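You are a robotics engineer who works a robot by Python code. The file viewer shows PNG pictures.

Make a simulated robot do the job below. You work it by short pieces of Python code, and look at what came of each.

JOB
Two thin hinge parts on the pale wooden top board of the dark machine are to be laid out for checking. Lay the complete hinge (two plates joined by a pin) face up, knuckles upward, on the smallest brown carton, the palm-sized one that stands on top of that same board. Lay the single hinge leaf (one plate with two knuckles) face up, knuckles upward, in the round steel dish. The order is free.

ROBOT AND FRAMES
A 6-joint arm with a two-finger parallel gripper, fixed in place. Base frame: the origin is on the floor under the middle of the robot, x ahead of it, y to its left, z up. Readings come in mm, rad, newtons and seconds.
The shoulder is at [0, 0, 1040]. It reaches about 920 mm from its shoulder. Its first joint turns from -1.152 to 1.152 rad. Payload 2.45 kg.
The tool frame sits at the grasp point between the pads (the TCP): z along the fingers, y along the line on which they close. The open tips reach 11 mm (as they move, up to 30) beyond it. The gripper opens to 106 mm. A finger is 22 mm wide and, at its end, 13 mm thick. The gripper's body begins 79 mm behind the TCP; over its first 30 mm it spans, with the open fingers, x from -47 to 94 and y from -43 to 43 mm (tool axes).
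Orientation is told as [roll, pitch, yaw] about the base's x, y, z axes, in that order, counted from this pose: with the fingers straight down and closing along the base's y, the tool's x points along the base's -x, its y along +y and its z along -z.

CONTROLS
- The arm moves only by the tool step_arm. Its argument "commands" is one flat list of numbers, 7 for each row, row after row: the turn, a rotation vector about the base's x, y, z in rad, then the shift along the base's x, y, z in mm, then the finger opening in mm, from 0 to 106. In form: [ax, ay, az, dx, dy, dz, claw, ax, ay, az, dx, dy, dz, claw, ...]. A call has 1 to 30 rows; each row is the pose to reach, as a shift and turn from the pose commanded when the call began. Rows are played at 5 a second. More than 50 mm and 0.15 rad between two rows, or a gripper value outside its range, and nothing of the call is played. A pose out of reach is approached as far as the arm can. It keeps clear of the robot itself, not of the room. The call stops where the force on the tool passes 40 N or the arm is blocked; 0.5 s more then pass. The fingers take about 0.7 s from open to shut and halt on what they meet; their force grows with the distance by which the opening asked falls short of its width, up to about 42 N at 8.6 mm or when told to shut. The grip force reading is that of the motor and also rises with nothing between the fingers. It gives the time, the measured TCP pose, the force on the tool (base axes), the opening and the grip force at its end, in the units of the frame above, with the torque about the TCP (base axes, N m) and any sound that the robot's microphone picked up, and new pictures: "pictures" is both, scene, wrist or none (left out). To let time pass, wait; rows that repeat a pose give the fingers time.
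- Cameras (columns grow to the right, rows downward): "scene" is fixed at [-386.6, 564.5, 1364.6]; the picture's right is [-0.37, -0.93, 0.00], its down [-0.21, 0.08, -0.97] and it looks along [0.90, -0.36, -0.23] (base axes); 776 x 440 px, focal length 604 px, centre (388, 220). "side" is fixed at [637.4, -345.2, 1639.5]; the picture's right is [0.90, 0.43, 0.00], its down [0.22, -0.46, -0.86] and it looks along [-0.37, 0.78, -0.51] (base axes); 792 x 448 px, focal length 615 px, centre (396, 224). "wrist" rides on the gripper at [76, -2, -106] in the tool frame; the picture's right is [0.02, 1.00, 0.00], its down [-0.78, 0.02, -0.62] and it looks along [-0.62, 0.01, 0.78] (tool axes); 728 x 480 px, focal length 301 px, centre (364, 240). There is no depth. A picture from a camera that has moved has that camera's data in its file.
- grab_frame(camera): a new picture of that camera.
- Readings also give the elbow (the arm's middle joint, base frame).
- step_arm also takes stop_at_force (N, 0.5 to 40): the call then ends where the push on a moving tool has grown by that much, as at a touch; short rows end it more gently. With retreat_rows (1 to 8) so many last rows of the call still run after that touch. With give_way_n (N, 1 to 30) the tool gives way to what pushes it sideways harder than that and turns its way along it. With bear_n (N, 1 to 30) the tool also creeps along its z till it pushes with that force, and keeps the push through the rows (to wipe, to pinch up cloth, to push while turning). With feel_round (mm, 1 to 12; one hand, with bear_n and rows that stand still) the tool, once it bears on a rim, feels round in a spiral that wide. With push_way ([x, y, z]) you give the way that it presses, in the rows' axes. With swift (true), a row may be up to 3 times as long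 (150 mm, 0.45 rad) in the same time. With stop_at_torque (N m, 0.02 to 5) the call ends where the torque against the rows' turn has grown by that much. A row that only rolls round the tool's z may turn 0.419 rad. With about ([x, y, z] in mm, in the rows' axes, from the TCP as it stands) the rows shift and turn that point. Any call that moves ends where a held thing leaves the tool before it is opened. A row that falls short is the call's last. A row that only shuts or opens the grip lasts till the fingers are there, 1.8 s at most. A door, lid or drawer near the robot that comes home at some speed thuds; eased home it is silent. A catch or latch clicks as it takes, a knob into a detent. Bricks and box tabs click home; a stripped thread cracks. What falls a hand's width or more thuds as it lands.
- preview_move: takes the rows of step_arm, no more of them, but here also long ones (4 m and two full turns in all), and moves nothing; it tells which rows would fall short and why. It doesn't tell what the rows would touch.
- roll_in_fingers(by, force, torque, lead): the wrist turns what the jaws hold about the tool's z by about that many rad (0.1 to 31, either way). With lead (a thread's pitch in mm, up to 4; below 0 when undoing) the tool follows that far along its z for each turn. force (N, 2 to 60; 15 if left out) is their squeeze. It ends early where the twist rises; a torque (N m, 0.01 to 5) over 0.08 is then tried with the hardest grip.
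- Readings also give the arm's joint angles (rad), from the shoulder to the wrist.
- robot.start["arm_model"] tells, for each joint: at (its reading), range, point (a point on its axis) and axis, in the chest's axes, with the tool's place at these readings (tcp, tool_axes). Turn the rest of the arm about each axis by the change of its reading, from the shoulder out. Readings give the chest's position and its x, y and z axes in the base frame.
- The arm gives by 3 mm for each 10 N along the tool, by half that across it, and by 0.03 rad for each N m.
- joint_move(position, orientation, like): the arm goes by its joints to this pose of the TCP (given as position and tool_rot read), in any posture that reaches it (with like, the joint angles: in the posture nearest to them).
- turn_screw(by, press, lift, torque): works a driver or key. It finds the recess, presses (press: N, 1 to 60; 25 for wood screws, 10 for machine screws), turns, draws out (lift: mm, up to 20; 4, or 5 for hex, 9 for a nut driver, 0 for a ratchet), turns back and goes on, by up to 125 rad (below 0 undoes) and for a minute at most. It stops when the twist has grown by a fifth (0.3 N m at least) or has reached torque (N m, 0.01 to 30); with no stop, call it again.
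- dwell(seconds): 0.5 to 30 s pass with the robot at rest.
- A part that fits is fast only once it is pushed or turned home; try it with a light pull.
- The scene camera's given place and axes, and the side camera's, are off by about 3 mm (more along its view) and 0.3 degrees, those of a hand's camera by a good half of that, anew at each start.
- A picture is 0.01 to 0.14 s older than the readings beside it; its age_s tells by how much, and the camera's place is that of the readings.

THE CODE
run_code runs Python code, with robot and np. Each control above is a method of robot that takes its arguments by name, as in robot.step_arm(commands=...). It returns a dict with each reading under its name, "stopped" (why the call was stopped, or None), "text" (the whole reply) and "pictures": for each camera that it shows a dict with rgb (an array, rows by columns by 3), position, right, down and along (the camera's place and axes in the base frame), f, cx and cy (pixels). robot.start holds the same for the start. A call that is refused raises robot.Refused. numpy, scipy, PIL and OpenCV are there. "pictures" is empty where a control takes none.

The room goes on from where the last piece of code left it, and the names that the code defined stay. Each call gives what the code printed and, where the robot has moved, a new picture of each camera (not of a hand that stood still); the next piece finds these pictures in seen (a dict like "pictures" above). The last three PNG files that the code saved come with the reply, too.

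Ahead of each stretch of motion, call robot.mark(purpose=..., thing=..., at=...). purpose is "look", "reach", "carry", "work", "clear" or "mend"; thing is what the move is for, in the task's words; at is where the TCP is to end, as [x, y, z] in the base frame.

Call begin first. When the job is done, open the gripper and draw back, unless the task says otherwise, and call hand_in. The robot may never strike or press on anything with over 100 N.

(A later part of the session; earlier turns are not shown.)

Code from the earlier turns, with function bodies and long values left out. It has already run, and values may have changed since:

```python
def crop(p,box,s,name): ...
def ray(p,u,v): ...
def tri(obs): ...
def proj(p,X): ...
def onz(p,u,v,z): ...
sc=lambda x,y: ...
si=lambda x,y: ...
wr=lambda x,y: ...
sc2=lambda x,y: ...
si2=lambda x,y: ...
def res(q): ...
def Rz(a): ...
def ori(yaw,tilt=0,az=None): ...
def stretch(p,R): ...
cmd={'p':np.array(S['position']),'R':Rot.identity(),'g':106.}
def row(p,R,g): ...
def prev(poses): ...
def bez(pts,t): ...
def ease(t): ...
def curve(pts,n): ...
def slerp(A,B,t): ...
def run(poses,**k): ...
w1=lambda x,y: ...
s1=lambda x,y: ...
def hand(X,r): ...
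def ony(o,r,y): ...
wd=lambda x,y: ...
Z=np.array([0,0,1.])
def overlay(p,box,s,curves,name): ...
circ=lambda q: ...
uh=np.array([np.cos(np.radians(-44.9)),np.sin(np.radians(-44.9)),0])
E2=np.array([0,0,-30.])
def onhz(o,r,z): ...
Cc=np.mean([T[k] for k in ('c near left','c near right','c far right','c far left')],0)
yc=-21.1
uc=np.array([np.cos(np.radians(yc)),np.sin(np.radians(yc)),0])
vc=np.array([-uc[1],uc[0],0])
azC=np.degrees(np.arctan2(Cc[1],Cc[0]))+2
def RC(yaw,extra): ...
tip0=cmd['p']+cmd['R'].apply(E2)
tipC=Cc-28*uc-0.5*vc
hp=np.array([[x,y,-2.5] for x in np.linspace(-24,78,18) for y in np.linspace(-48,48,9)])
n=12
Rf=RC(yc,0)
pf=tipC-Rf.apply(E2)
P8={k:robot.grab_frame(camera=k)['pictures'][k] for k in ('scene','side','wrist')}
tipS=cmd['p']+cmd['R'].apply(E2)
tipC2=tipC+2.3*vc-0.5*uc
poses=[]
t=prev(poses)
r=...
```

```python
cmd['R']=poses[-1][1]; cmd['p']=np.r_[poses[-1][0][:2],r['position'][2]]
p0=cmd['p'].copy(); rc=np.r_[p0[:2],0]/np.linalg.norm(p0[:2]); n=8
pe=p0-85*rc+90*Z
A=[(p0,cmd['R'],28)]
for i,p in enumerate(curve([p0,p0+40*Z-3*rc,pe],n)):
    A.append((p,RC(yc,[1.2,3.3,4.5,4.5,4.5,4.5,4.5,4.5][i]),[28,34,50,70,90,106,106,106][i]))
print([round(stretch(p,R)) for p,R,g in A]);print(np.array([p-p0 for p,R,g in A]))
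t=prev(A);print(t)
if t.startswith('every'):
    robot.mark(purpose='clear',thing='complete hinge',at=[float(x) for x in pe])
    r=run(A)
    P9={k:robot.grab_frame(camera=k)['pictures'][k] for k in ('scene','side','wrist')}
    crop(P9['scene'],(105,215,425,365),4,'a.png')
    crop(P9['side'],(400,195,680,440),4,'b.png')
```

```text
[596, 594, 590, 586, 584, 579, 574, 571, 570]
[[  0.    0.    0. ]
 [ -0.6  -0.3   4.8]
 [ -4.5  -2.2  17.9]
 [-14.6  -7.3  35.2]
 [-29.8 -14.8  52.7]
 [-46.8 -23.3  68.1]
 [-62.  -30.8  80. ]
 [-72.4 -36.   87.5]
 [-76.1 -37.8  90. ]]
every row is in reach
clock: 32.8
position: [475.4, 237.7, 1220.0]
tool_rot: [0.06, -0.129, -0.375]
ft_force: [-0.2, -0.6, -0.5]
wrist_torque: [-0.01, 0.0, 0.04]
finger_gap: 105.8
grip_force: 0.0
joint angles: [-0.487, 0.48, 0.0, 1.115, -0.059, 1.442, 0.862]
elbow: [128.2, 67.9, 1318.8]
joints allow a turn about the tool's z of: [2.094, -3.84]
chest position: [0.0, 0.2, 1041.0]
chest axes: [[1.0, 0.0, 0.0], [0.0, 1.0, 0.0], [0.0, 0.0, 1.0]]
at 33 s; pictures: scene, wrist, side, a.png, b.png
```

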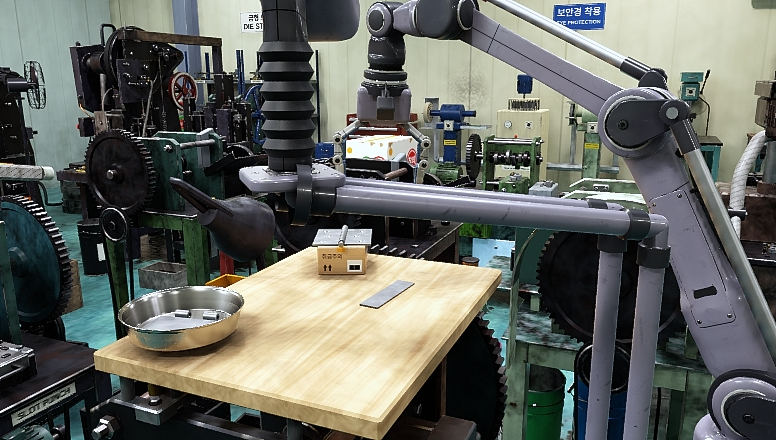

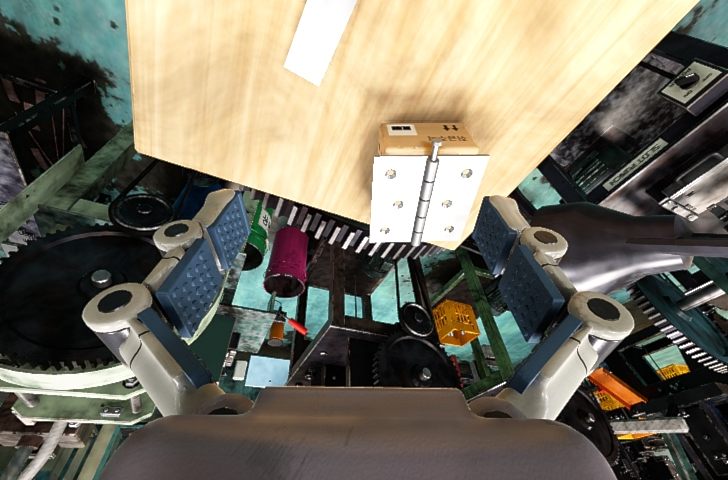

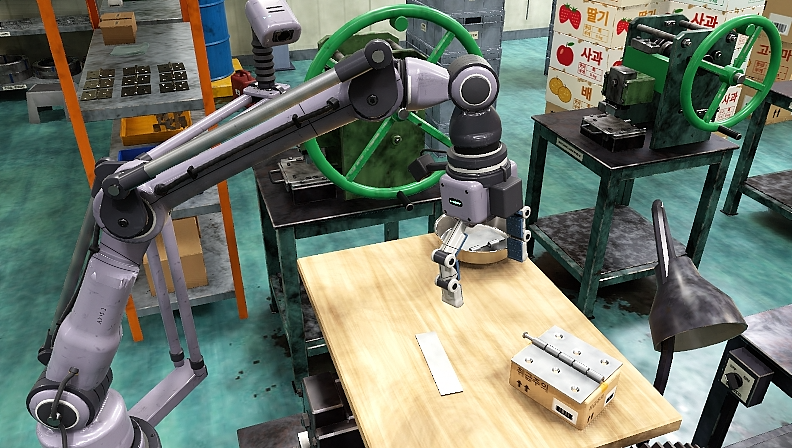

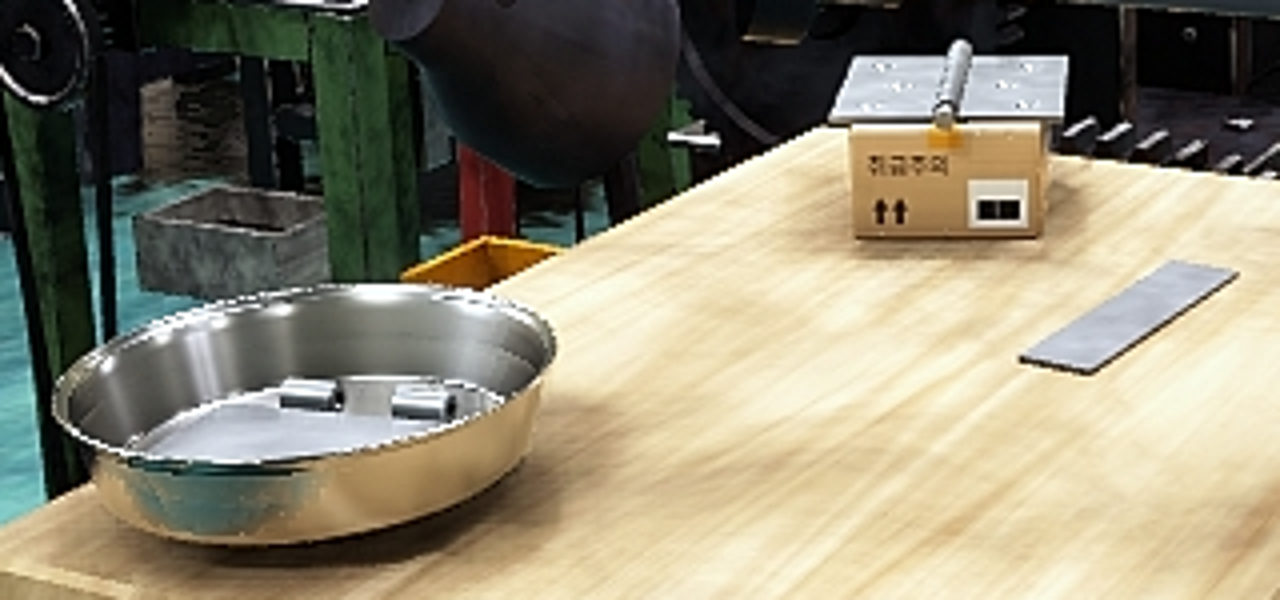

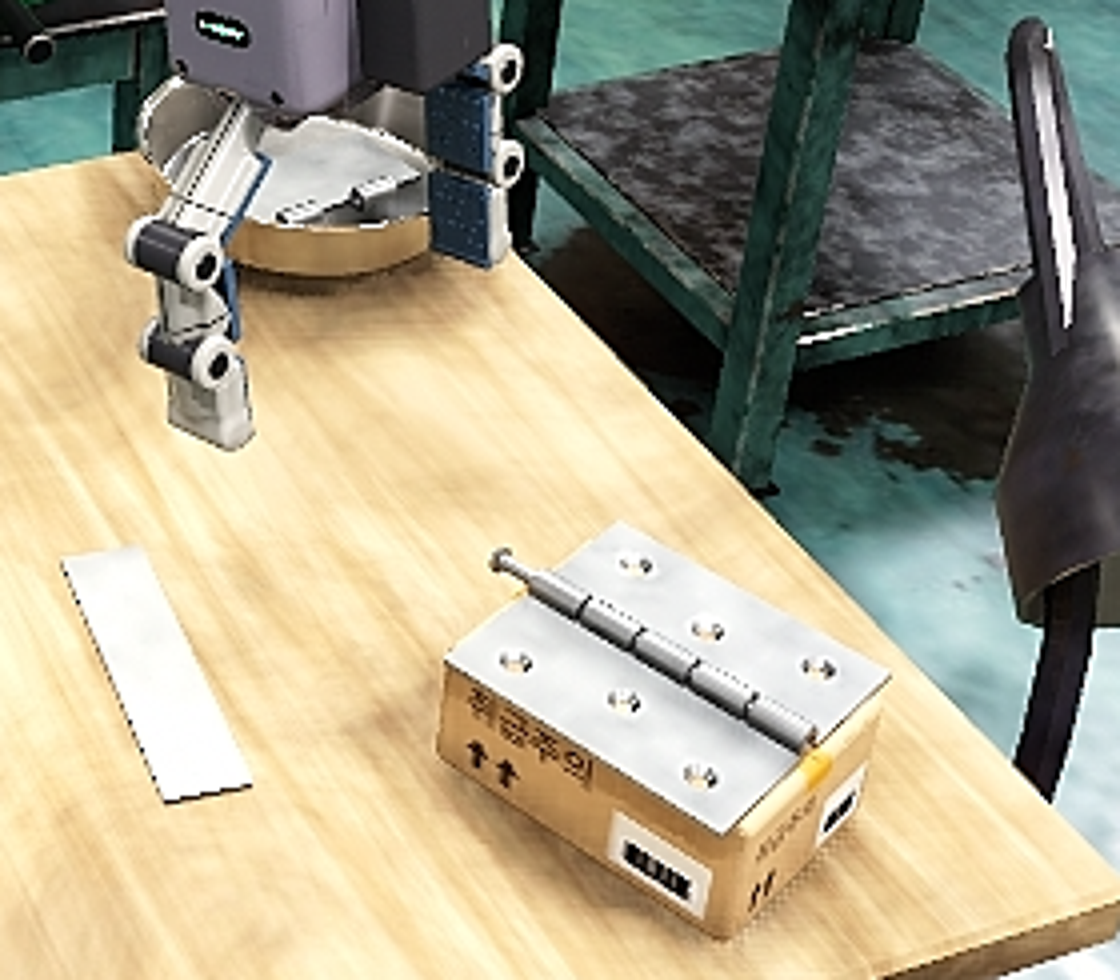

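Request:
hand_in()

```text
Handed in.
```

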